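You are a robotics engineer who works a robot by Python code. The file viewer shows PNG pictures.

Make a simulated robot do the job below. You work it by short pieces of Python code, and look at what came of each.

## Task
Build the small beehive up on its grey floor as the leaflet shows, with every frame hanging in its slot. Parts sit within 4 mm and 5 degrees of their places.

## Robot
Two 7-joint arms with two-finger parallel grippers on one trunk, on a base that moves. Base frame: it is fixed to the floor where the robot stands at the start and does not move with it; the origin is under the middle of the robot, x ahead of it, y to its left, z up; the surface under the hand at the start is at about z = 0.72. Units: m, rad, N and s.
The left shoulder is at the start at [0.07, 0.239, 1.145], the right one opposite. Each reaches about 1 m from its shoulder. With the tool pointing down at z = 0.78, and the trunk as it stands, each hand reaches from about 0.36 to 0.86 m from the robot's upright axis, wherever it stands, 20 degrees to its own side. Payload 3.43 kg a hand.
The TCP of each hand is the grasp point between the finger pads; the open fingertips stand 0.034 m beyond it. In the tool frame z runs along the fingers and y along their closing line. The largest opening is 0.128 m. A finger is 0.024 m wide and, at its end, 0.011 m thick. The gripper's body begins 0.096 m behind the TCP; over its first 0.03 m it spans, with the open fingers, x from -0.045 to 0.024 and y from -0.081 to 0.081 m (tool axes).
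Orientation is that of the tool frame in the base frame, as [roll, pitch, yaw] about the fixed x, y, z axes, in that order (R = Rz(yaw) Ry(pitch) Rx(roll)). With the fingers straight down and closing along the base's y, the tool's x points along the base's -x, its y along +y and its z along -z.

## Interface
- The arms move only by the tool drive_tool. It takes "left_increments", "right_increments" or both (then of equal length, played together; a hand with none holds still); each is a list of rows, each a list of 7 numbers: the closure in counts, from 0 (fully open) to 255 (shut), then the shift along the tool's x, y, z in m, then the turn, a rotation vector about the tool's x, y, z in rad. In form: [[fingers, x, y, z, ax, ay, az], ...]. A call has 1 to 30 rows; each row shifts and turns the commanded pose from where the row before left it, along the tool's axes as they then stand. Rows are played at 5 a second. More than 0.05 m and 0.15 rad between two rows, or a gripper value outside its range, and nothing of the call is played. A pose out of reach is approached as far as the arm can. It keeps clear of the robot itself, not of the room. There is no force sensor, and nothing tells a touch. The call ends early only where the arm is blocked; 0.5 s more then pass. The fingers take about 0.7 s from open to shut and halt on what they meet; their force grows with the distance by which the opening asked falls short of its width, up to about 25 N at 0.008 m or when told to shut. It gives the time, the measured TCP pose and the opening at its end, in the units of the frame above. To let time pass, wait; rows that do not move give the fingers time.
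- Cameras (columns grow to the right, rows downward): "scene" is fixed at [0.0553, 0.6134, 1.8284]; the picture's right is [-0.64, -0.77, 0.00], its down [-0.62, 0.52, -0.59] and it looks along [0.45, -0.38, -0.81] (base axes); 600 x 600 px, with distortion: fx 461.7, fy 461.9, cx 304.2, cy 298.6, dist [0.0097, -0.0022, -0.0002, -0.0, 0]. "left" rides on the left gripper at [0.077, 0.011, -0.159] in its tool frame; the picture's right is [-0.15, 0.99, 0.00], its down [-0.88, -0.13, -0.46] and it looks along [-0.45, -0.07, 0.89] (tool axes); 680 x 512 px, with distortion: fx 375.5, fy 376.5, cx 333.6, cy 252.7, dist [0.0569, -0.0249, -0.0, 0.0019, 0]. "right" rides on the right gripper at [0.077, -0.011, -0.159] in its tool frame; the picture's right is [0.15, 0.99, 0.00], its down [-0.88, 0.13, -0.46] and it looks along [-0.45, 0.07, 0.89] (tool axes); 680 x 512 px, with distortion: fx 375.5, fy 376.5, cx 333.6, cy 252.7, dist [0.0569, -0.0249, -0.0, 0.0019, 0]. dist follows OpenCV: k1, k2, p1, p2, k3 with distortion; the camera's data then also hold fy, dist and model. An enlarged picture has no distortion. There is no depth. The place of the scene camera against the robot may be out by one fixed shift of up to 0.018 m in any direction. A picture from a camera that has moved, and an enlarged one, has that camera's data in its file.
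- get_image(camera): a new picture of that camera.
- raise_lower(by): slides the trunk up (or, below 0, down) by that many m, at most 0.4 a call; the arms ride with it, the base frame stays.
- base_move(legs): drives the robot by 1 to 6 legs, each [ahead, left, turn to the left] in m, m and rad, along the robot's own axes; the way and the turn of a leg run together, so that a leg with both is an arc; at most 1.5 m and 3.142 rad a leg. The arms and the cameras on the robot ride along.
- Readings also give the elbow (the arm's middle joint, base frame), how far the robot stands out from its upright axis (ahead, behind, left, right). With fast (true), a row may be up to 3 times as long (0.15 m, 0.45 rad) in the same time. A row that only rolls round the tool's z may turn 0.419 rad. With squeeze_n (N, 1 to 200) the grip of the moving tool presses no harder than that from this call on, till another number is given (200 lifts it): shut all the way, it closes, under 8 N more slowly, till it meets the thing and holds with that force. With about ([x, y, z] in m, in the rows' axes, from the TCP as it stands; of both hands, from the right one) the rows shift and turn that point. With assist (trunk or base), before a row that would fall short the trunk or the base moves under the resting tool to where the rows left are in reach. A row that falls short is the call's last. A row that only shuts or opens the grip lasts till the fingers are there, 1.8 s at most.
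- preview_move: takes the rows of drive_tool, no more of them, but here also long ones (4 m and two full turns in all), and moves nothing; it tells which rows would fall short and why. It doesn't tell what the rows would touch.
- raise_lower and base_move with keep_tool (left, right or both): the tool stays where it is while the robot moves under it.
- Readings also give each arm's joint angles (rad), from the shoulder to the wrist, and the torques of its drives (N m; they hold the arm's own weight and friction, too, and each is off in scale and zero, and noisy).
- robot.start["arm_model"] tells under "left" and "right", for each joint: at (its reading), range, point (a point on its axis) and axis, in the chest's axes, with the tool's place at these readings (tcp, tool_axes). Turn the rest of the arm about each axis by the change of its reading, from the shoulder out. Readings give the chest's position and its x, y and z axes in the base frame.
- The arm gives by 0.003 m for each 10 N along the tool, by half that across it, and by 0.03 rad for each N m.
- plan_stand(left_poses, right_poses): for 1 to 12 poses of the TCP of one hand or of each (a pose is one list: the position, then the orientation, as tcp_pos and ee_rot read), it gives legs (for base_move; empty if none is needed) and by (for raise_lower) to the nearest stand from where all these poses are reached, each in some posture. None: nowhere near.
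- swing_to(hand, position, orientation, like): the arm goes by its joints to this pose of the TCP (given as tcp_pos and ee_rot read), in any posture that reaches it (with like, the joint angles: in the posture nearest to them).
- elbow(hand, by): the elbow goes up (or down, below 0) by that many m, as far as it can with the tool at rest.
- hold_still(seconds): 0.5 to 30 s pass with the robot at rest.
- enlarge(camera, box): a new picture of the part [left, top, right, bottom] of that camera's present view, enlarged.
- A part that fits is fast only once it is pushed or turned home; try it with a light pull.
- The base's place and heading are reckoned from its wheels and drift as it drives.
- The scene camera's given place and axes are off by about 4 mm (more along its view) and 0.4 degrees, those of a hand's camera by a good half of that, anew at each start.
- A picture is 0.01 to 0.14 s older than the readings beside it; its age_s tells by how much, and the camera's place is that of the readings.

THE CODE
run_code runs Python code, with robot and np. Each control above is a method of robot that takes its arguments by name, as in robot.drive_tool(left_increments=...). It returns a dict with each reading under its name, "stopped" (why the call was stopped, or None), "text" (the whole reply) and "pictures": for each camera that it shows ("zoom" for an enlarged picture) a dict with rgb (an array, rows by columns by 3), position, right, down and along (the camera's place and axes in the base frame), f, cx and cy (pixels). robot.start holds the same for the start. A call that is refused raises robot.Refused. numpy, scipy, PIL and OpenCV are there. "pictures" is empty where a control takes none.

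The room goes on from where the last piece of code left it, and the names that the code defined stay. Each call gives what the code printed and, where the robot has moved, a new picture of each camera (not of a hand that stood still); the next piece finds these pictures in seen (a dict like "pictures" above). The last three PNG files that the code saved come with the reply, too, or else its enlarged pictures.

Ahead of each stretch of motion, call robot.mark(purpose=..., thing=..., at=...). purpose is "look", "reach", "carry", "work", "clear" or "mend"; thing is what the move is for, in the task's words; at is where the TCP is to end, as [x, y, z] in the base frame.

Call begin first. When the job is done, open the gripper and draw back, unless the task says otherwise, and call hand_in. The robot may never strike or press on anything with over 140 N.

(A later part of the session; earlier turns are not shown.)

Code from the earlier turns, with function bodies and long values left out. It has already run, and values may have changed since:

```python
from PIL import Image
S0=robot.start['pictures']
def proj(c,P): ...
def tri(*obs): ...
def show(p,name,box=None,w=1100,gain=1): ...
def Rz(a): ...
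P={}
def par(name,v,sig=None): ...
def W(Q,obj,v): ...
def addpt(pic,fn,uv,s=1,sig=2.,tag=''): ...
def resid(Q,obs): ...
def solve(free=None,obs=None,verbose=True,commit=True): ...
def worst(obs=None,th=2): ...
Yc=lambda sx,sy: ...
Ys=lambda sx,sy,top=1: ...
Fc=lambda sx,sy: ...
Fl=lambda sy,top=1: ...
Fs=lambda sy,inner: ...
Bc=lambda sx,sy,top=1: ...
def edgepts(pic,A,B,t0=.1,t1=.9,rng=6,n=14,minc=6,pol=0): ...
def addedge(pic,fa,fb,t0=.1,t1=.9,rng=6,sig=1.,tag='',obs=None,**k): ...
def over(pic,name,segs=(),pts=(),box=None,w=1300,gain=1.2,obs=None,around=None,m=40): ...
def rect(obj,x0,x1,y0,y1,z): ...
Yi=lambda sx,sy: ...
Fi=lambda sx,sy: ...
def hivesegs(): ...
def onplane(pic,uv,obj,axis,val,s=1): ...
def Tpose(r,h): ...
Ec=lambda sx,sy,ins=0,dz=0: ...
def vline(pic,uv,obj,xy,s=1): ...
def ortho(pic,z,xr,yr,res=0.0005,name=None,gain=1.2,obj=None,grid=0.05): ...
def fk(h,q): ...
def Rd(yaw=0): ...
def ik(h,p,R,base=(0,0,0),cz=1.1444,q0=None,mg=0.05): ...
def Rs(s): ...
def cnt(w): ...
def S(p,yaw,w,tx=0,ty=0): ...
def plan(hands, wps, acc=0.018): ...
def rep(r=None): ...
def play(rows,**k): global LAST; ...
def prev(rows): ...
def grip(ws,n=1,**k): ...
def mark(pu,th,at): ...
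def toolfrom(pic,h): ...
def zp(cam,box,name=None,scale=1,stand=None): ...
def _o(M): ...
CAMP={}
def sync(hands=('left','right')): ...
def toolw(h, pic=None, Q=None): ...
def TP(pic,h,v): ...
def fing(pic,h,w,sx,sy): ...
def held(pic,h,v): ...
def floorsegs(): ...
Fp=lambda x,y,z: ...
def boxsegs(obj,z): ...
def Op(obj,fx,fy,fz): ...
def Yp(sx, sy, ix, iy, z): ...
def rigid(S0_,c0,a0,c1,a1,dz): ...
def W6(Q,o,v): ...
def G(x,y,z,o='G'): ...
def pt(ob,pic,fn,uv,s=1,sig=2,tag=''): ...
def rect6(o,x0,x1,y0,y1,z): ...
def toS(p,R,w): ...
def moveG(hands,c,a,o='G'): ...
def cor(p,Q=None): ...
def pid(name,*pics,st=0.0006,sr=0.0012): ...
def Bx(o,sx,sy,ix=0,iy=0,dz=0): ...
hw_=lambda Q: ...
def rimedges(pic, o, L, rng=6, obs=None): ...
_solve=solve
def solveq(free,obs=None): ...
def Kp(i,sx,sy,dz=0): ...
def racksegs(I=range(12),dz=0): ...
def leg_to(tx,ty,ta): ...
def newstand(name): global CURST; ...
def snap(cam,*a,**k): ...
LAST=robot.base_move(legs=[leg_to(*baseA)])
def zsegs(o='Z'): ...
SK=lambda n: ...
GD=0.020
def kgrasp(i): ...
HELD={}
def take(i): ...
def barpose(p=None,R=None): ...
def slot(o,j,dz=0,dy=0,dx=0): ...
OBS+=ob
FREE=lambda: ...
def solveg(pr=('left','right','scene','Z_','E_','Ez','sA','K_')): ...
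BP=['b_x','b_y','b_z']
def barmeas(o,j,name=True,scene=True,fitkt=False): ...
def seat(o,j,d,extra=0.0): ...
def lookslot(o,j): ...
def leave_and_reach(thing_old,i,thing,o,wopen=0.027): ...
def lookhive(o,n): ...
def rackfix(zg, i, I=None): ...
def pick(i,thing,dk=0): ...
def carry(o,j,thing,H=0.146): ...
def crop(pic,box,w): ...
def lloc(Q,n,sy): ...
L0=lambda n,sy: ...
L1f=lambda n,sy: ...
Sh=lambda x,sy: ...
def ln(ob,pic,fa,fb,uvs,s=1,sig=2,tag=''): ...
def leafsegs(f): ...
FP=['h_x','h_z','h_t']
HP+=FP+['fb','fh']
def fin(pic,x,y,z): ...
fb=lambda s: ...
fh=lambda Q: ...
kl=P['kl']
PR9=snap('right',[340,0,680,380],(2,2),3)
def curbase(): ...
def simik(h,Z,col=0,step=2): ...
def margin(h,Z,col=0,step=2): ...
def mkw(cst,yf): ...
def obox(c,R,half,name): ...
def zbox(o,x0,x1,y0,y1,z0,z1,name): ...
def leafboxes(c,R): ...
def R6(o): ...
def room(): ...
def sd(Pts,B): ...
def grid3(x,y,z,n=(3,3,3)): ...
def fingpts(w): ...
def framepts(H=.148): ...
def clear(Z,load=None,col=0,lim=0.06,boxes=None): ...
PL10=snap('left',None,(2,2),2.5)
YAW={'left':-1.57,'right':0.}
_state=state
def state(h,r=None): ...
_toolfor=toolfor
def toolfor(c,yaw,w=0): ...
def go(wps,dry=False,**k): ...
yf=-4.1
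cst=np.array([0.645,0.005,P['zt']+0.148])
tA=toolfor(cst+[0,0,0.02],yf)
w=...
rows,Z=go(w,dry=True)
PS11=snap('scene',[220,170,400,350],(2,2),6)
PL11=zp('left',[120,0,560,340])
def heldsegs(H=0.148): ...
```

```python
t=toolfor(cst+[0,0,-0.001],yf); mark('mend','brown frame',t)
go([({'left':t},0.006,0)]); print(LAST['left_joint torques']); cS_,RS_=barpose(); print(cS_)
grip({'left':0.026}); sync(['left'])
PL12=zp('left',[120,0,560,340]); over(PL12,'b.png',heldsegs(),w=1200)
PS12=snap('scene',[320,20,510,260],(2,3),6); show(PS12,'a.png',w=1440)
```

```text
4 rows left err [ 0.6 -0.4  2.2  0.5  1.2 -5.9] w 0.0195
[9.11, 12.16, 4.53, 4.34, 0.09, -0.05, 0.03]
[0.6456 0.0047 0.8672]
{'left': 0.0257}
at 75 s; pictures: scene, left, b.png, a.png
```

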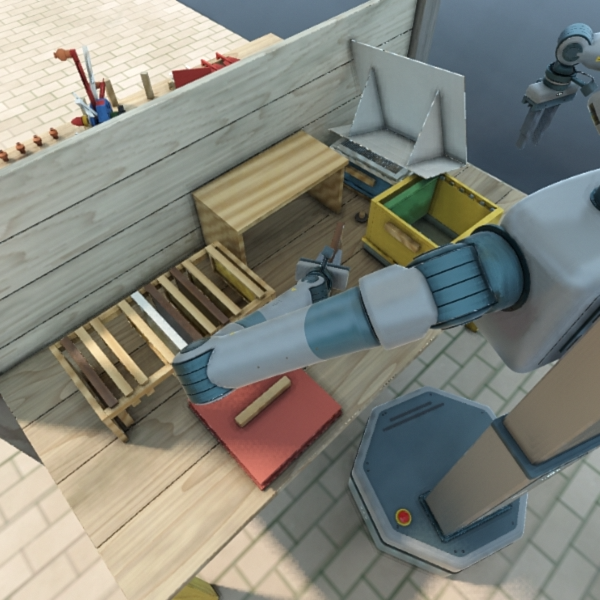

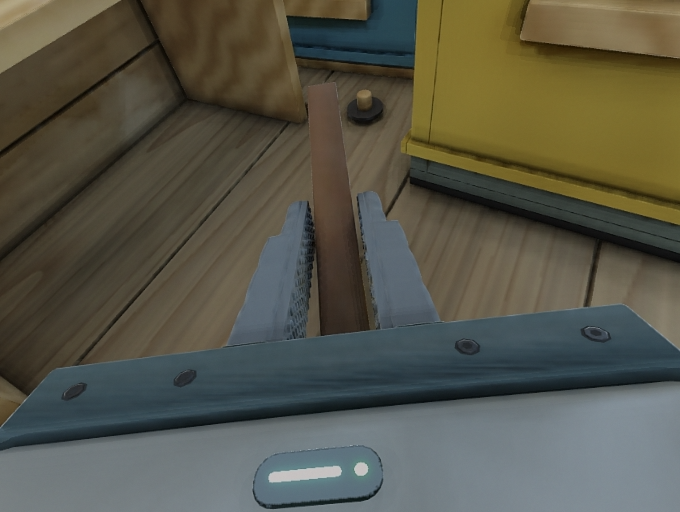

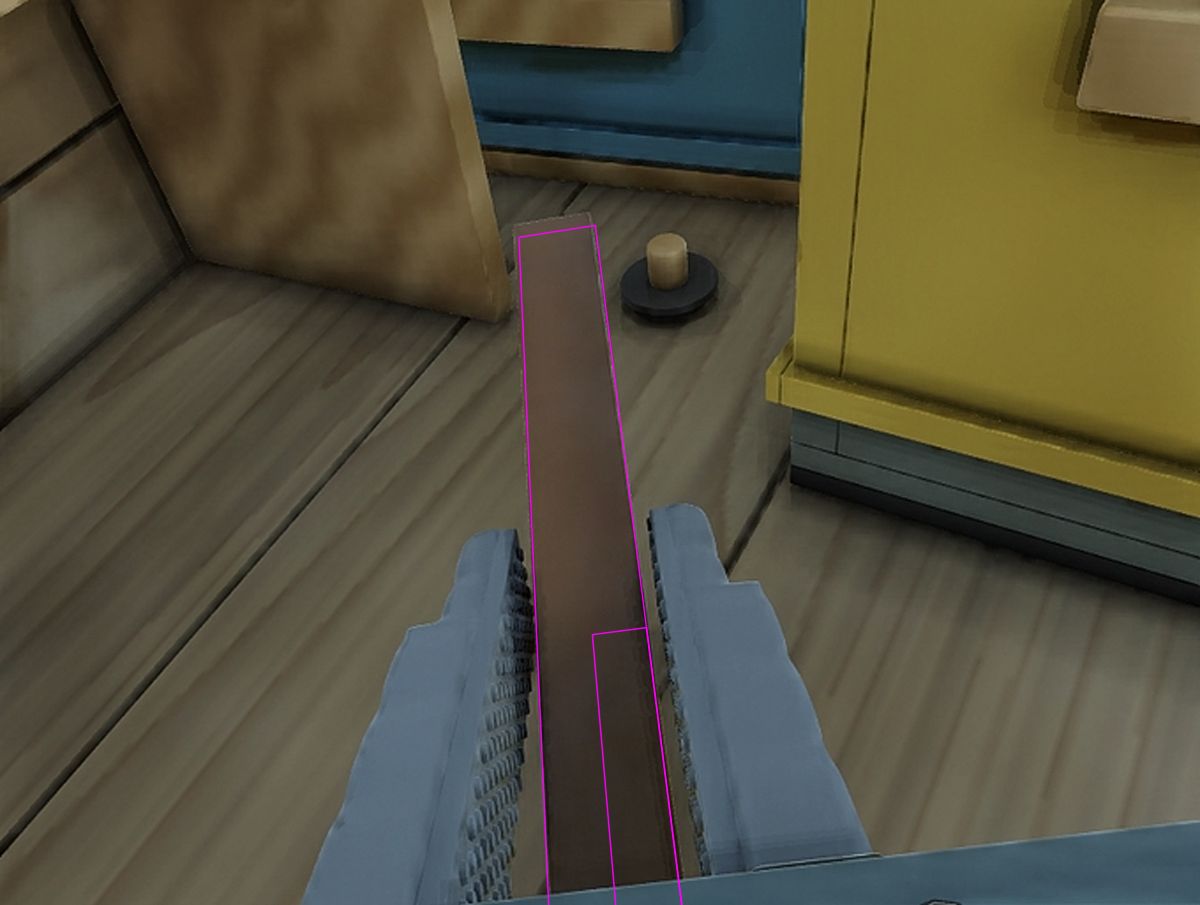

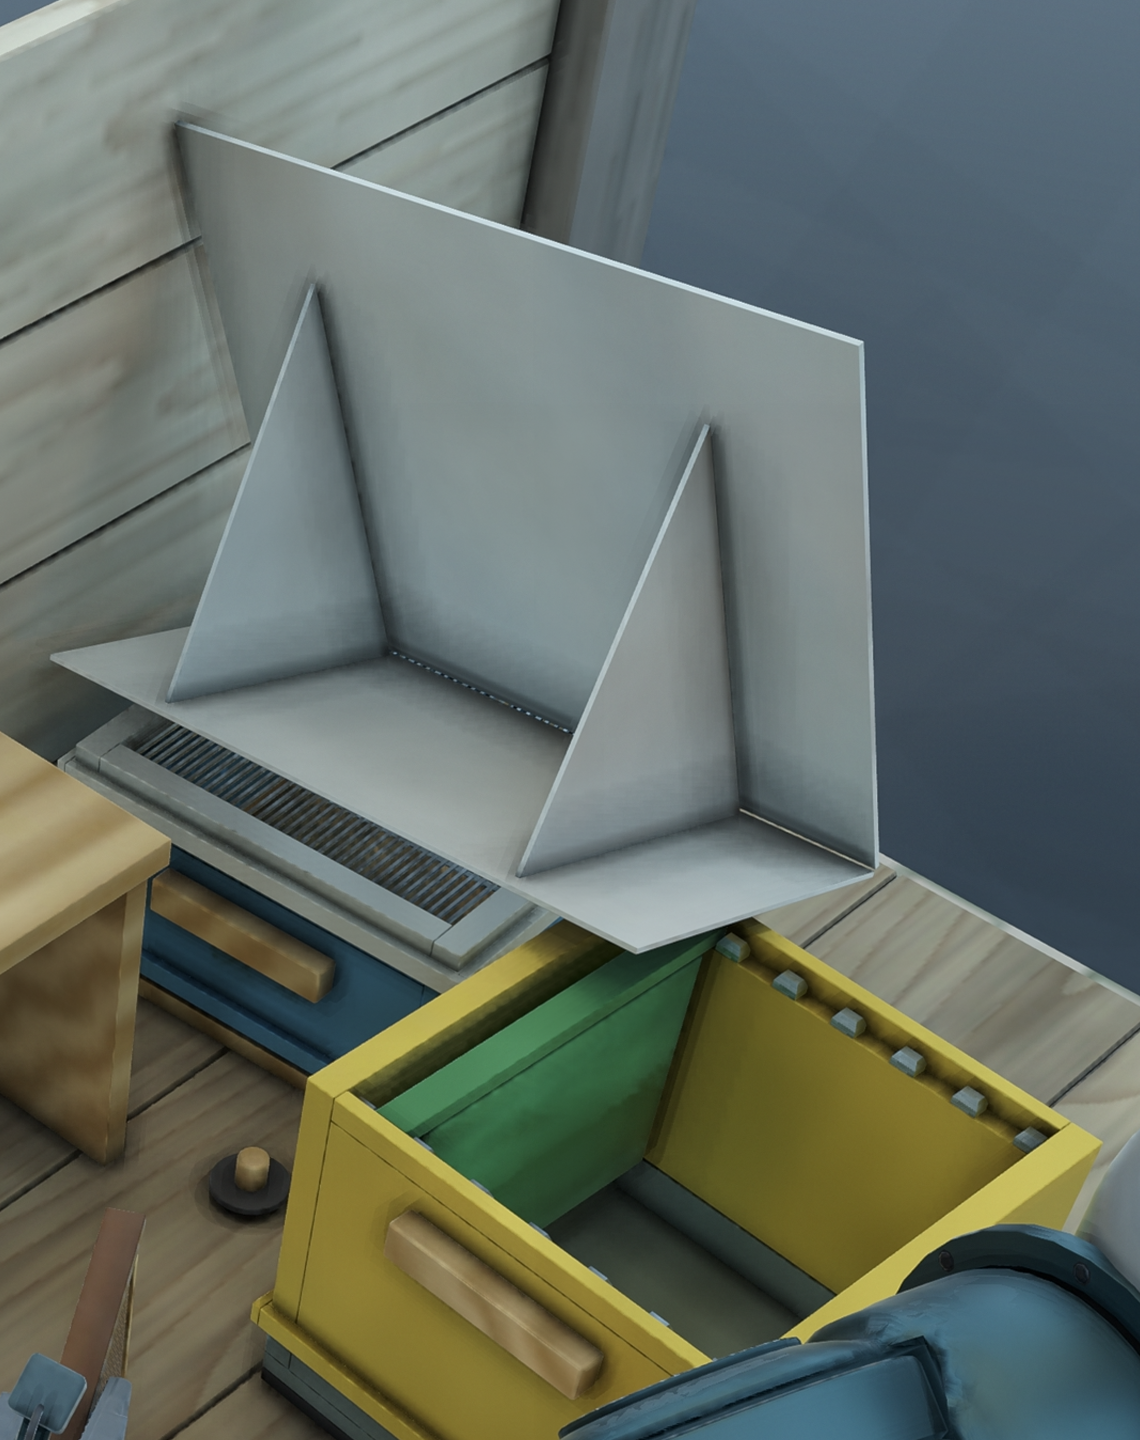

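```python
s0=state('left'); yb=np.arctan2(-RS_[1,0],-RS_[0,0]); yb+=2*np.pi*np.round((yf-yb)/(2*np.pi))
cb=cS_+[0,0,0.0015]; t=S(cb+[0,0,GD],yb,0.026)
w=[({'left':t},0.035,0)]; rows,Z=go(w,dry=True); print(margin('left',Z))
mark('mend','brown frame',t); go(w); rep()
HELD.update(c=toolw('left')[1].T@(cb-toolw('left')[0]),pitch=0.); print(HELD)
PL13=zp('left',[120,0,560,340]); over(PL13,'b.png',heldsegs(),w=1100)
PS13=snap('scene',[250,170,400,350],(2,2),6); over(PS13,'a.png',heldsegs(),w=1200,gain=1);
```

```text
12 rows; every row is in reach
(np.float64(0.28), np.float64(0.0), np.float64(1.09), array([ 1.33,  0.7 , -1.69,  1.95,  1.3 , -1.39, -2.52]))
12 rows left err [-0.3 -0.7  1.5  2.3 -0.1  3.4] w 0.0257
left [ 0.6453  0.004   0.8902 -4.0947 -0.0001  0.0034] w 0.0257 q [ 1.37  0.71 -1.74  1.97  1.31 -1.36 -2.5 ] el [0.62 0.34 1.21]
right [ 0.4875 -0.5721  1.0613 -0.2879  0.0066 -0.0084] w 0.04 q [ 1.52  1.16 -1.46  1.92 -1.57  1.63 -2.39] el [ 0.17 -0.69  1.28]
t 77.9 base [0.0855, -0.0193, -0.291] chest [0.089, -0.0225, 1.2801] stopped None
{'c': array([-0.0004, -0.0007,  0.0215]), 'pitch': 0.0}
at 78 s; pictures: scene, left, b.png, a.png
```

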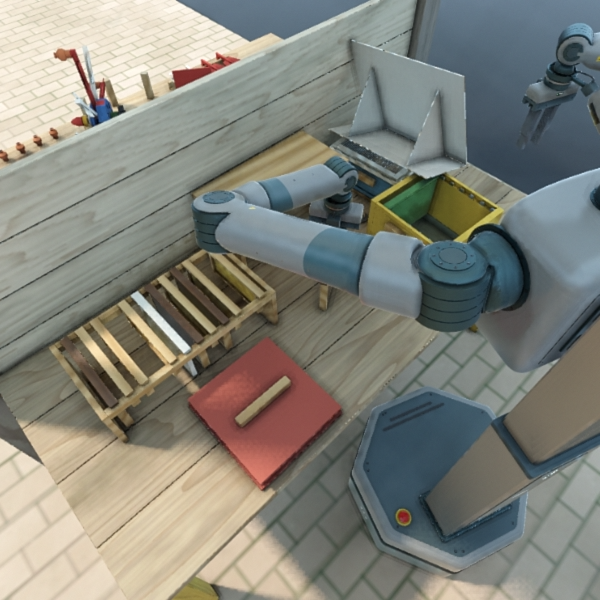

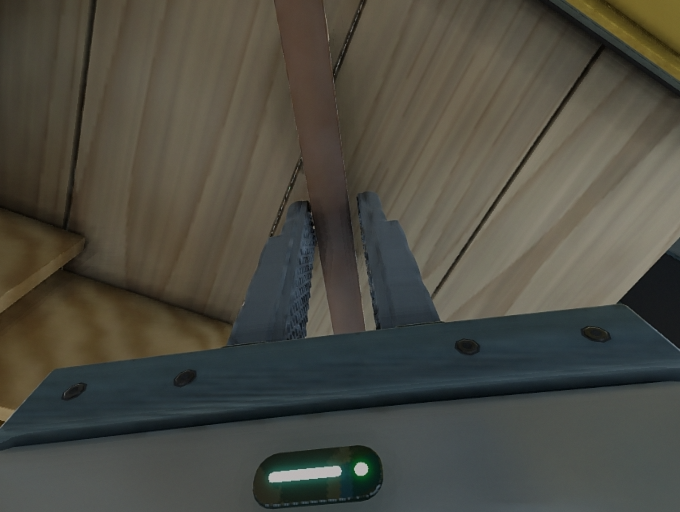

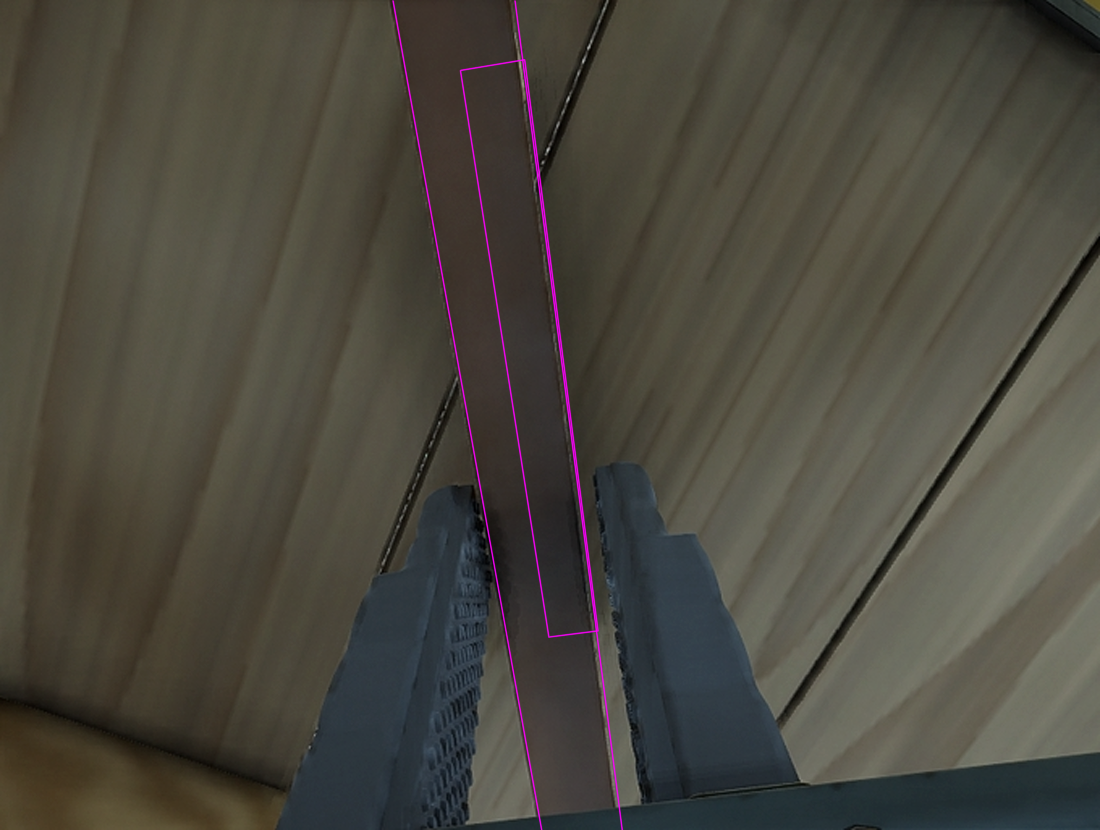

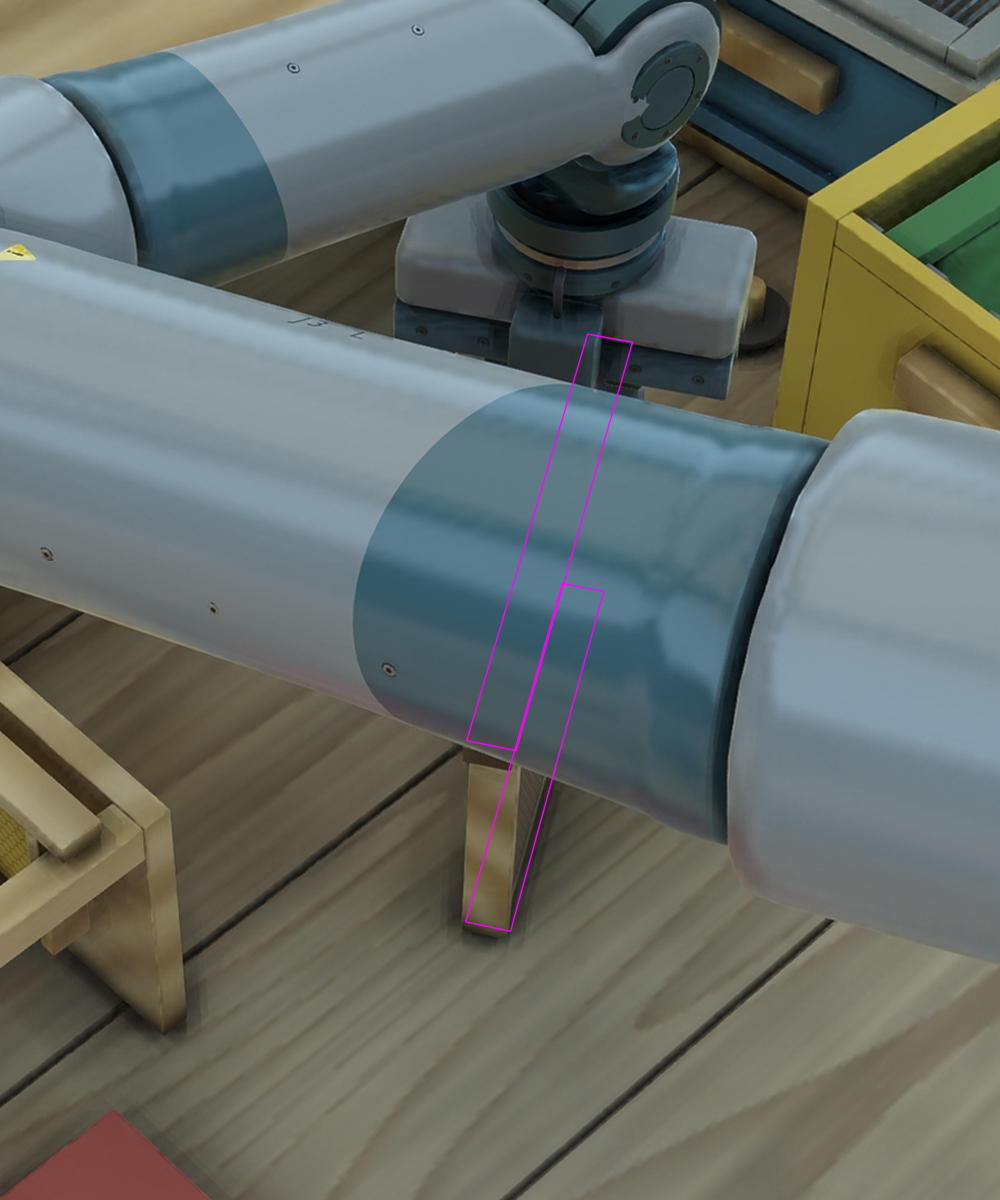

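```python
# freeze the old observations of the hive; its pose is refitted after the mishap
OLD=list(OBS); ZP=['Z_x','Z_y','Z_a']; print([round(P[k],4) for k in ZP])
ob=[]; kk=pid('l10',PL10)+pid('r9',PR9)
rimedges(PS12,'Z',[('R','o',.05,.6),('R','i',.08,.6),('F','o',.03,.35),('F','i',.03,.5),('B','o',.45,.95),('B','i',.5,.95),('L','o',.3,.95),('L','i',.3,.9)],6,ob)
rimedges(PL10,'Z',[('L','o',.03,.25),('L','o',.75,.97),('L','i',.05,.8),('F','o',.5,.95),('F','i',.05,.95),('B','o',.45,.95),('B','i',.45,.95)],6,ob)
rimedges(PR9,'Z',[('R','o',.05,.7),('R','i',.05,.7),('F','o',.03,.2),('F','i',.03,.35)],8,ob)
solveq(ZP+kk,ob); worst(ob)
grip({'left':0}); sync(['left']); p,R=toolw('left'); c=R.T@(cb-p); d_=R.T@(Rz(yb)@[-1,0,0]); HELD.update(c=np.array([c[0],0,c[2]]),pitch=np.arcsin(d_[2])); print(HELD)
ya=P['Z_a']-np.pi/2
w=[({'left':toolfor(cb+[0,0,0.07],yb)},0.03,0.04),({'left':toolfor([0.58,0.03,1.10],-2.6)},0.045,0.08),({'left':toolfor(slot('Z',4,0.185,0.10),ya)},0.045,0.05),({'left':toolfor(slot('Z',4,0.172),ya)},0.035,0)]
rows,Z=go(w,dry=True); print(margin('left',Z)); clear(Z[3:],framepts())
```

```text
[np.float64(0.5437), np.float64(-0.2927), np.float64(-0.0013)]
no edge right ZFi
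rms 1.55 Z_x=0.5443; Z_y=-0.2928; Z_a=-0.0028
right ZFo [-7.7  4.8]
{'left': 0.0193}
{'c': array([-0.0005,  0.    ,  0.0216]), 'pitch': np.float64(-0.002519278468341732)}
25 rows; every row is in reach
(np.float64(0.29), np.float64(0.0), np.float64(1.21), array([ 1.81, -0.03, -1.63,  1.7 ,  1.8 , -1.47,  0.43]))
22 rows; clearance: load-hive 24@22
at 79 s; pictures: scene, left
```

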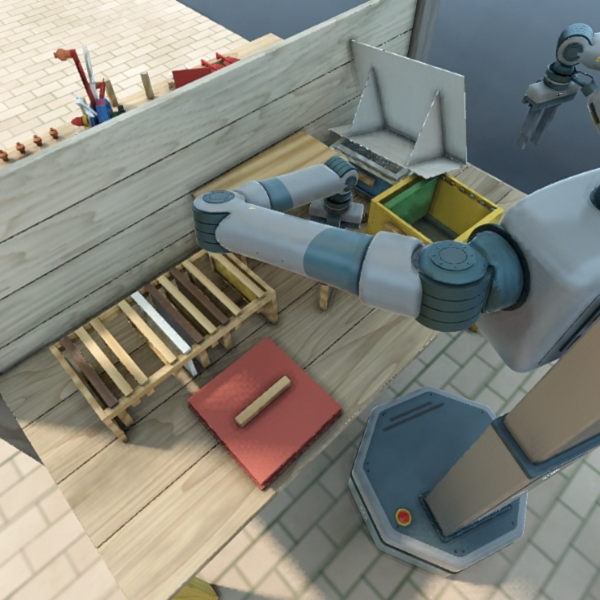

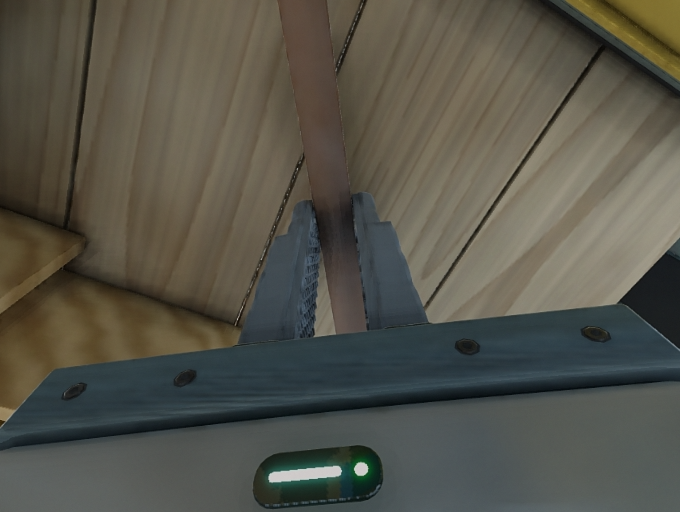

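```python
mark('carry','brown frame',slot('Z',4,0.017)); go(w); sync(['right']); print('bar',((barpose()[0]-slot('Z',4))*1000).round(1))
PL14=snap('left',None,(2,2),2.5); PR14=snap('right',[380,0,680,380],(1,2),3); PS14=snap('scene',[400,90,540,270],(2,2),6)
over(PL14,'a.png',zsegs()+heldsegs(),w=1400);over(PR14,'b.png',zsegs()+heldsegs(),w=1100);over(PS14,'c.png',zsegs()+heldsegs(),w=1200,gain=1);
```

```text
25 rows left err [-1.1 -0.6 -1.7  4.8 -4.8 -3. ] w 0.0193
bar [ -1.   -0.7 170.3]
at 85 s; pictures: scene, left, a.png, b.png, c.png
```

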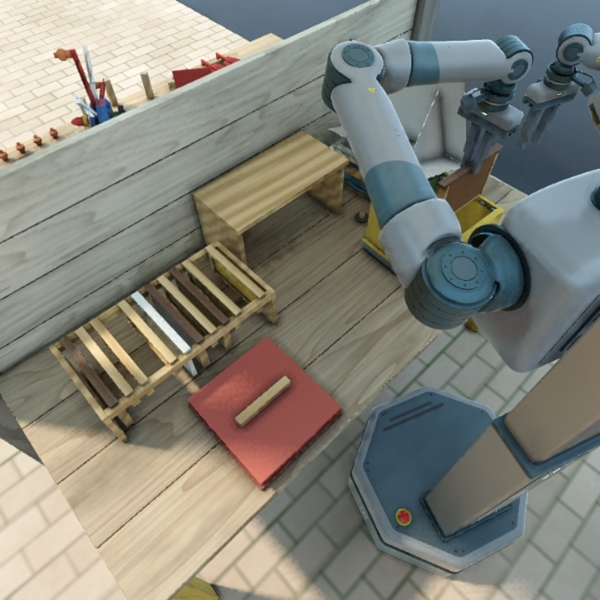

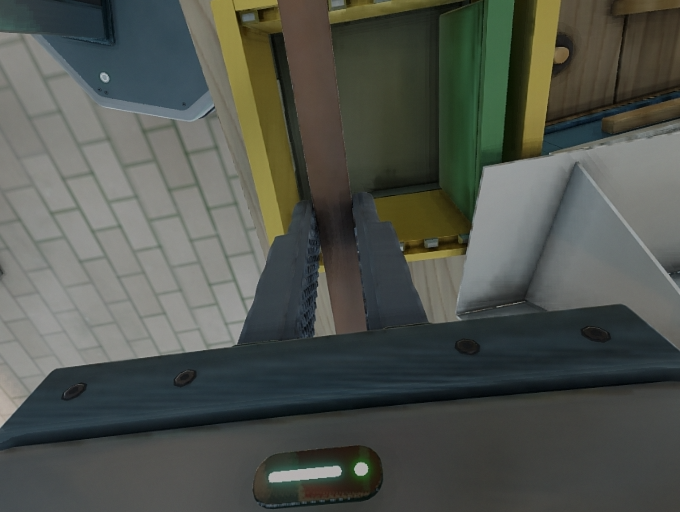

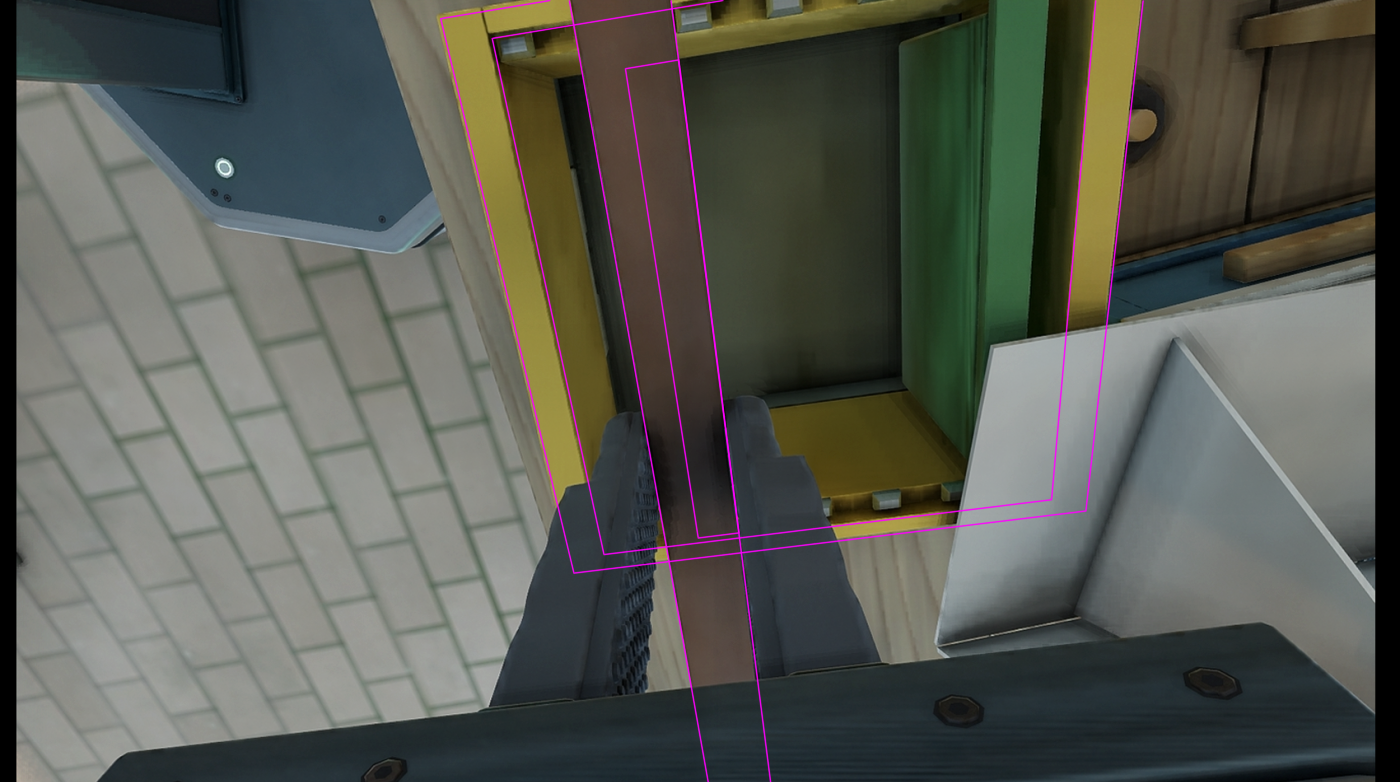

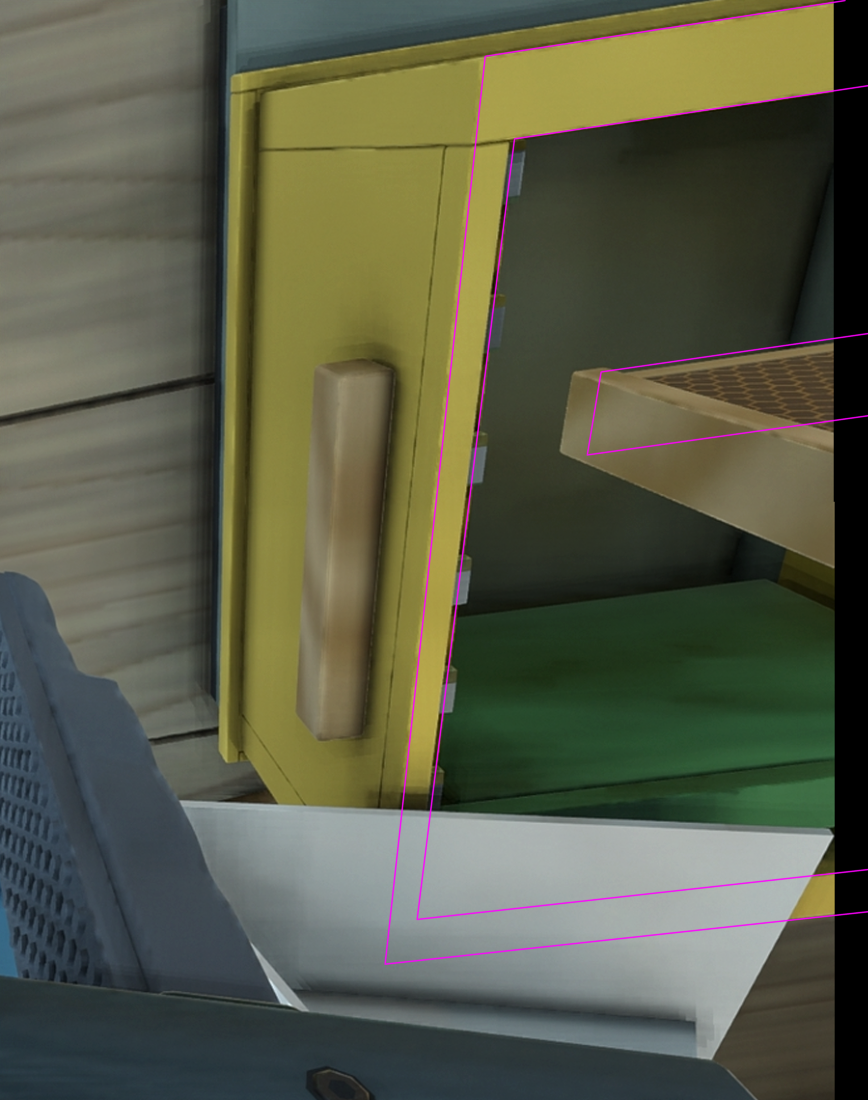

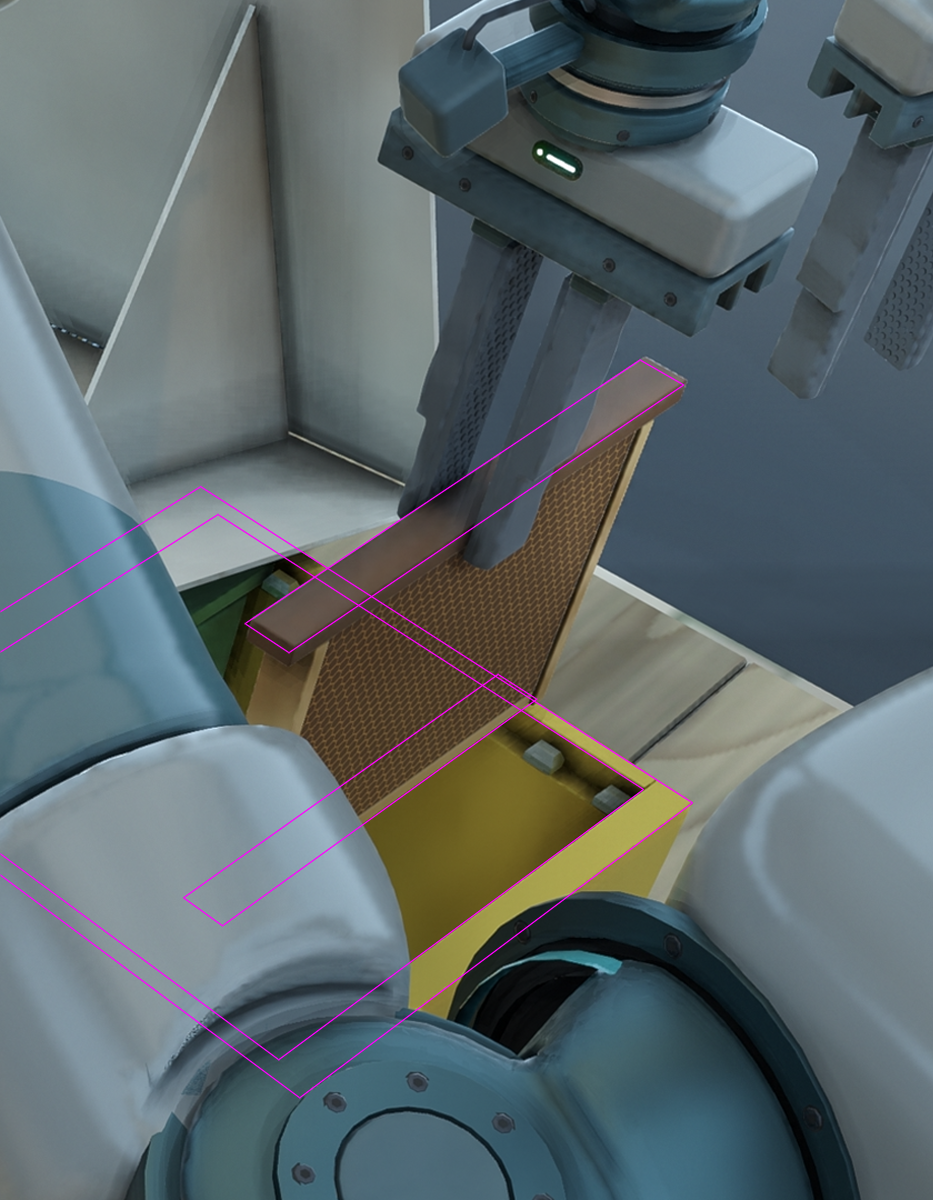

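```python
kk=pid('r14',PR14); ob=[]
rimedges(PR14,'Z',[('R','o',.05,.7),('R','i',.05,.7),('F','i',.03,.35)],9,ob); _solve(kk,ob,verbose=False)
par('h_x',-.003,.005);par('h_z',HELD['c'][2],.002);par('h_t',0,.01)
sa=1200/max(PS14['rgb'].shape[:2]); sb=1100/max(PR14['rgb'].shape[:2])
pt(ob,PS14,fin(PL14,-kl,.01,0),(646,356),sa);pt(ob,PS14,fin(PL14,-kl,-.01,0),(688,380),sa);pt(ob,PS14,fin(PL14,kl,.01,0),(249,622),sa,3);pt(ob,PS14,fin(PL14,-.1,-.01,.148),(539,701),sa,3)
pt(ob,PR14,fin(PL14,-.1,-.01,.148),(573,372),sb,3);pt(ob,PR14,fin(PL14,-.1,.01,.148),(560,451),sb,3)
solveq(FP+kk,ob); worst(ob)
HELD.update(c=np.array([P['h_x'],0,P['h_z']]),pitch=P['h_t'])
mark('carry','brown frame',slot('Z',4,0.017))
go([({'left':toolfor(slot('Z',4,0.155),ya)},0.01,0.005),({'left':toolfor(slot('Z',4,0.019),ya)},0.03,0)]); sync(['right'])
print('bar',((barpose()[0]-slot('Z',4))*1000).round(1)); d=barmeas('Z',4)
```

```text
rms 0.81 h_x=-0.0047; h_z=0.0230; h_t=-0.0006
8 rows left err [ 0.4  1.6 -0.  -5.6  1.6  3.8] w 0.0193
bar [ 0.3  1.6 19. ]
no edge right ZFo
no edge right ZFi
no edge right end bot
no edge scene s end
right ZRo [-2.6 -2.5]
right ZRi [2.9 2.8]
seen-minus-model [-0.3  0.  -1.4] kt 0.0088 right end off slot [-0.7  1.6 17.4] centre [-0.   1.6 17.6]
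at 87 s; pictures: scene, left, b.png
```

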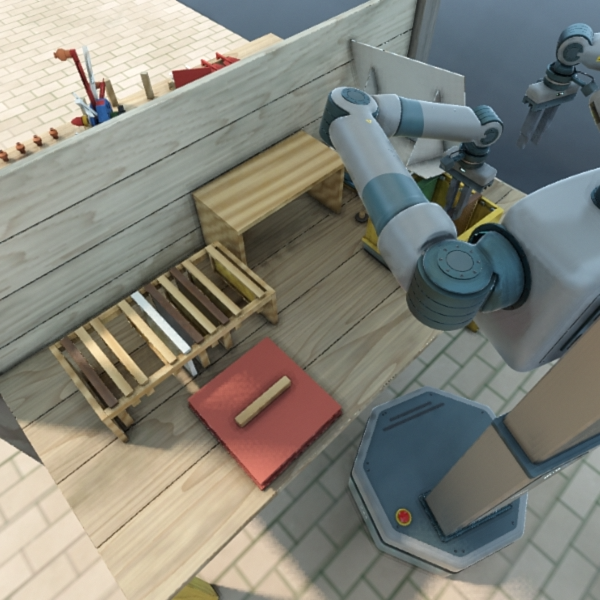

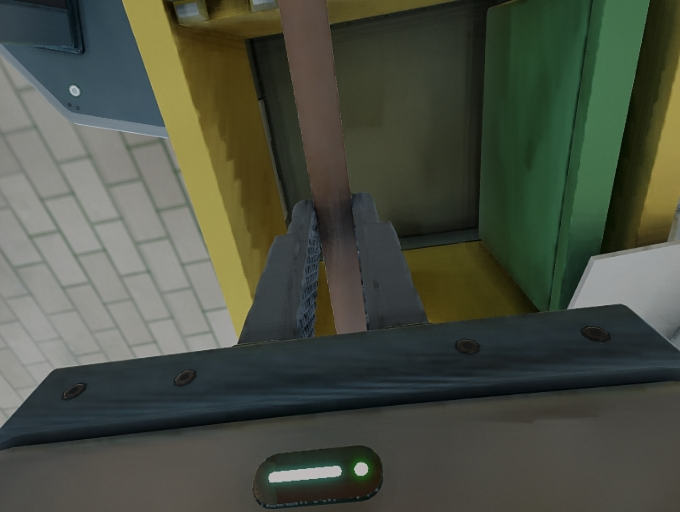

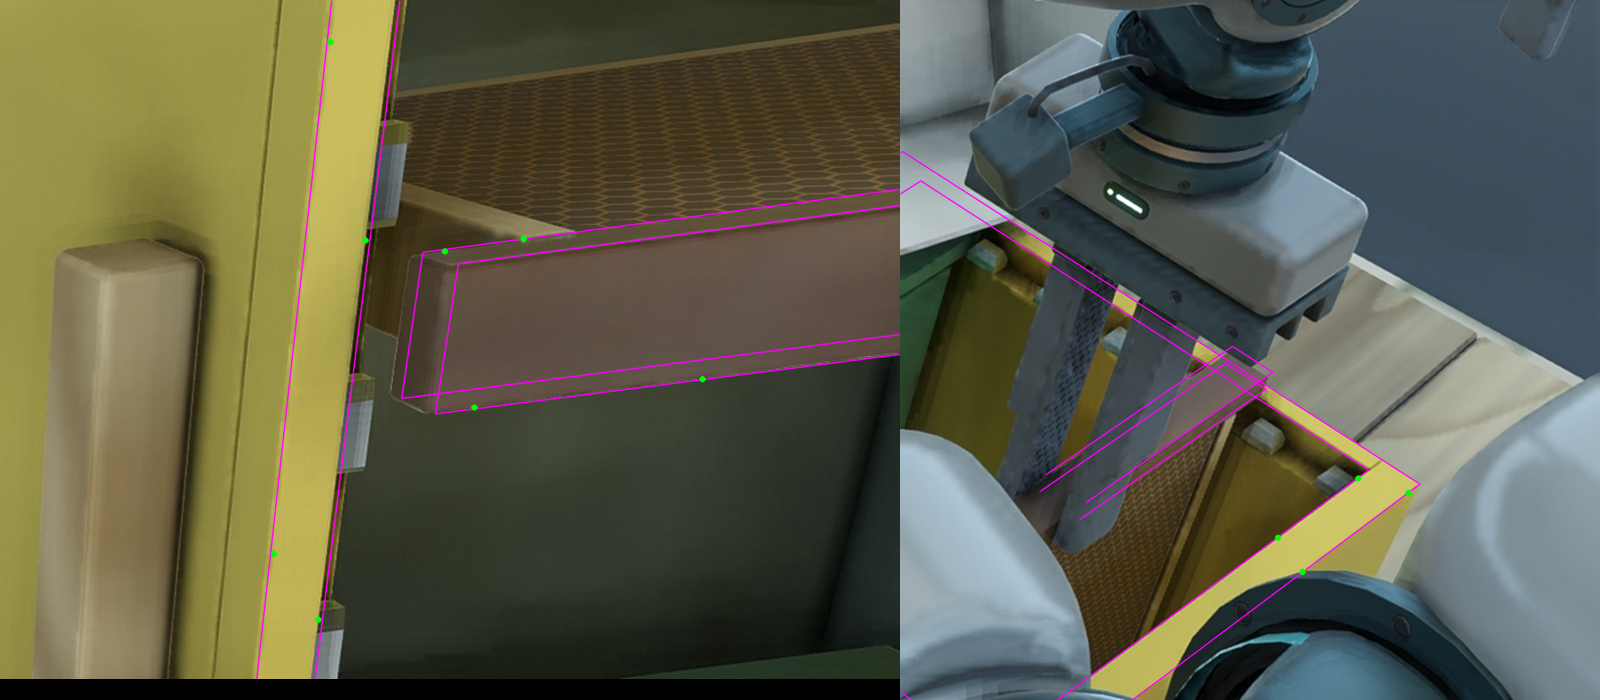

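```python
def barmeas(o,j,scene=True,man=None,reuse=False):
    global _bm
    c,R=barpose(); kl,kw=P['kl'],P['kw']; e=c+R@[-kl,0,0]
    def boxat(cam,pts,m):
        pic=dict(S0['scene'],cam='scene') if cam=='scene' else CAMP[cam]; uv=proj(cor(pic),np.array(pts)); W_,H_=(600,600) if cam=='scene' else (680,512)
        return [max(0,uv[0]-m),max(0,uv[1]-m),min(W_,uv[0]+m),min(H_,uv[1]+m)]
    if not reuse: _bm=(zp('right',boxat('right',e,65)),zp('scene',boxat('scene',e,50)))
    zr,zs=_bm
    kk=pid('tmp',zr,st=0.001,sr=0.0015); ks=pid('tms',zs,st=0.0003,sr=0.0001); HP.extend(k for k in kk+ks if k not in HP)
    par('b_x',0,.002);par('b_y',0,.002);par('b_z',0,.0015)
    Bp=lambda x,y,t:(lambda Q:c+R@[x,y,t*Q['kt']]+[Q['b_x'],Q['b_y'],Q['b_z']])
    tc=(0.09-0.036*j+P['hx'])/(2*P['hx']); t0,t1=max(.07,tc-.25),min(.93,tc+.2); ob=[]
    A_,B_=Bx(o,-1,-1,'wt','wr'),Bx(o,1,-1,'wt','wr')
    addedge(zr,A_,B_,t0,t1,16,.7,'Ri',ob,n=24,pol=1); _solve(kk,ob,verbose=False)
    rimedges(zr,o,[('R','o',t0,t1)],3,ob)
    if j<=1: rimedges(zr,o,[('B','o',.02,.2)],9,ob)
    if j>=4: rimedges(zr,o,[('F','i',.01,.12)],9,ob)
    _solve(kk,ob,verbose=False); base=list(ob)
    for rg in(13,5):
        ob=list(base)
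        addedge(zr,Bp(-kl,-kw,1),Bp(-kl,kw,1),.2,.8,rg,1,'end bot',ob,n=8,minc=2)
        addedge(zr,Bp(-kl,kw,0),Bp(kl,kw,0),.02,.15,rg,1,'far top',ob,minc=2)
        if j<5: addedge(zr,Bp(-kl,-kw,1),Bp(kl,-kw,1),.01,.055,rg,1,'near bot',ob,n=8,minc=2)
        if scene: addedge(zs,Bp(-kl,-kw,0),Bp(-kl,kw,0),.15,.6,min(rg,6),.8,'s end',ob,n=8,minc=3)
        _solve(kk+BP,ob,verbose=False)
    worst(ob)
    d=np.array([P[k] for k in BP]); M=Rz(P[o+'_a']).T
    print('seen-minus-model',(d*1000).round(1),'right end off slot',(M@(e+d-slot(o,j,0,-kl))*1000).round(1),'centre',(M@(c+d-slot(o,j))*1000).round(1))
    sg=zsegs(o)+[(Bp(*a)(P),Bp(*b)(P)) for t in(0,1) for a,b in(((-kl,-kw,t),(-kl,kw,t)),((-kl,kw,t),(0,kw,t)),((-kl,-kw,t),(0,-kw,t)))]
    a=over(zr,'b.png',sg,w=900,obs=ob);b=over(zs,'b.png',sg,w=700,gain=1,obs=ob,box=[150,150,450,450])
    im=np.zeros((max(a['rgb'].shape[0],700),a['rgb'].shape[1]+b['rgb'].shape[1],3),np.uint8); im[:a['rgb'].shape[0],:a['rgb'].shape[1]]=a['rgb']; im[:b['rgb'].shape[0],a['rgb'].shape[1]:]=b['rgb']; Image.fromarray(im).save('b.png')
    return d
d=barmeas('Z',4)
```

```text
no edge right ZFi
no edge scene s end
no edge scene s end
seen-minus-model [-0.1 -0.8 -1.9] right end off slot [-0.4  0.8 16.9] centre [ 0.2  0.8 17.1]
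at 87 s; pictures: b.png
```

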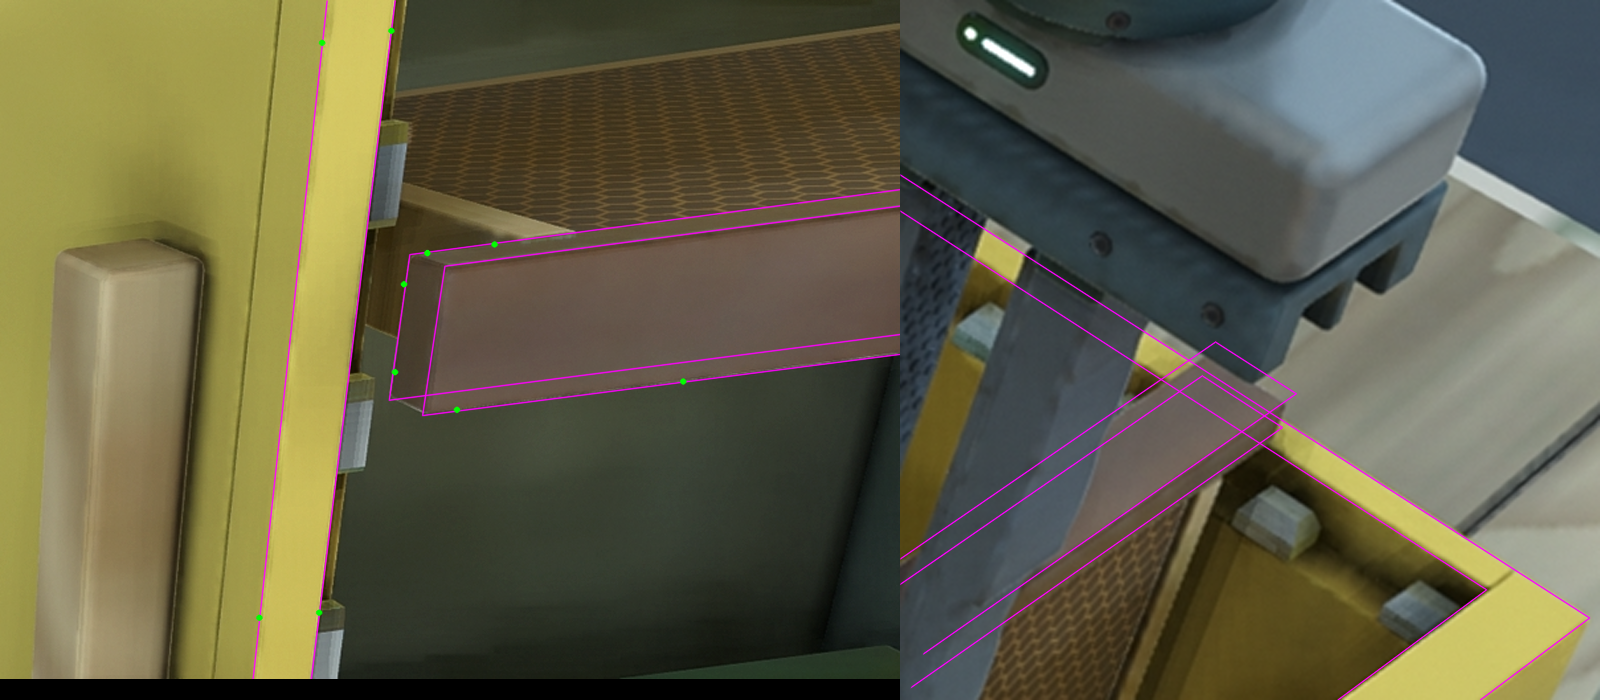

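```python
d=np.array([-0.0001,-0.0003,-0.0026]); mark('carry','brown frame',slot('Z',4,0.02)); seat('Z',4,d); lookslot('Z',4); print(LAST['left_joint torques'])
```

```text
4 rows left err [ 0.4 -1.2  1.7  0.8 -5.6 -0.5] w 0.0193
bar [ 0.4 -1.3 -2.3]
[25.25, -1.73, 7.68, -1.01, 0.2, -0.61, 0.1]
at 88 s; pictures: scene, left, b.png, c.png
```

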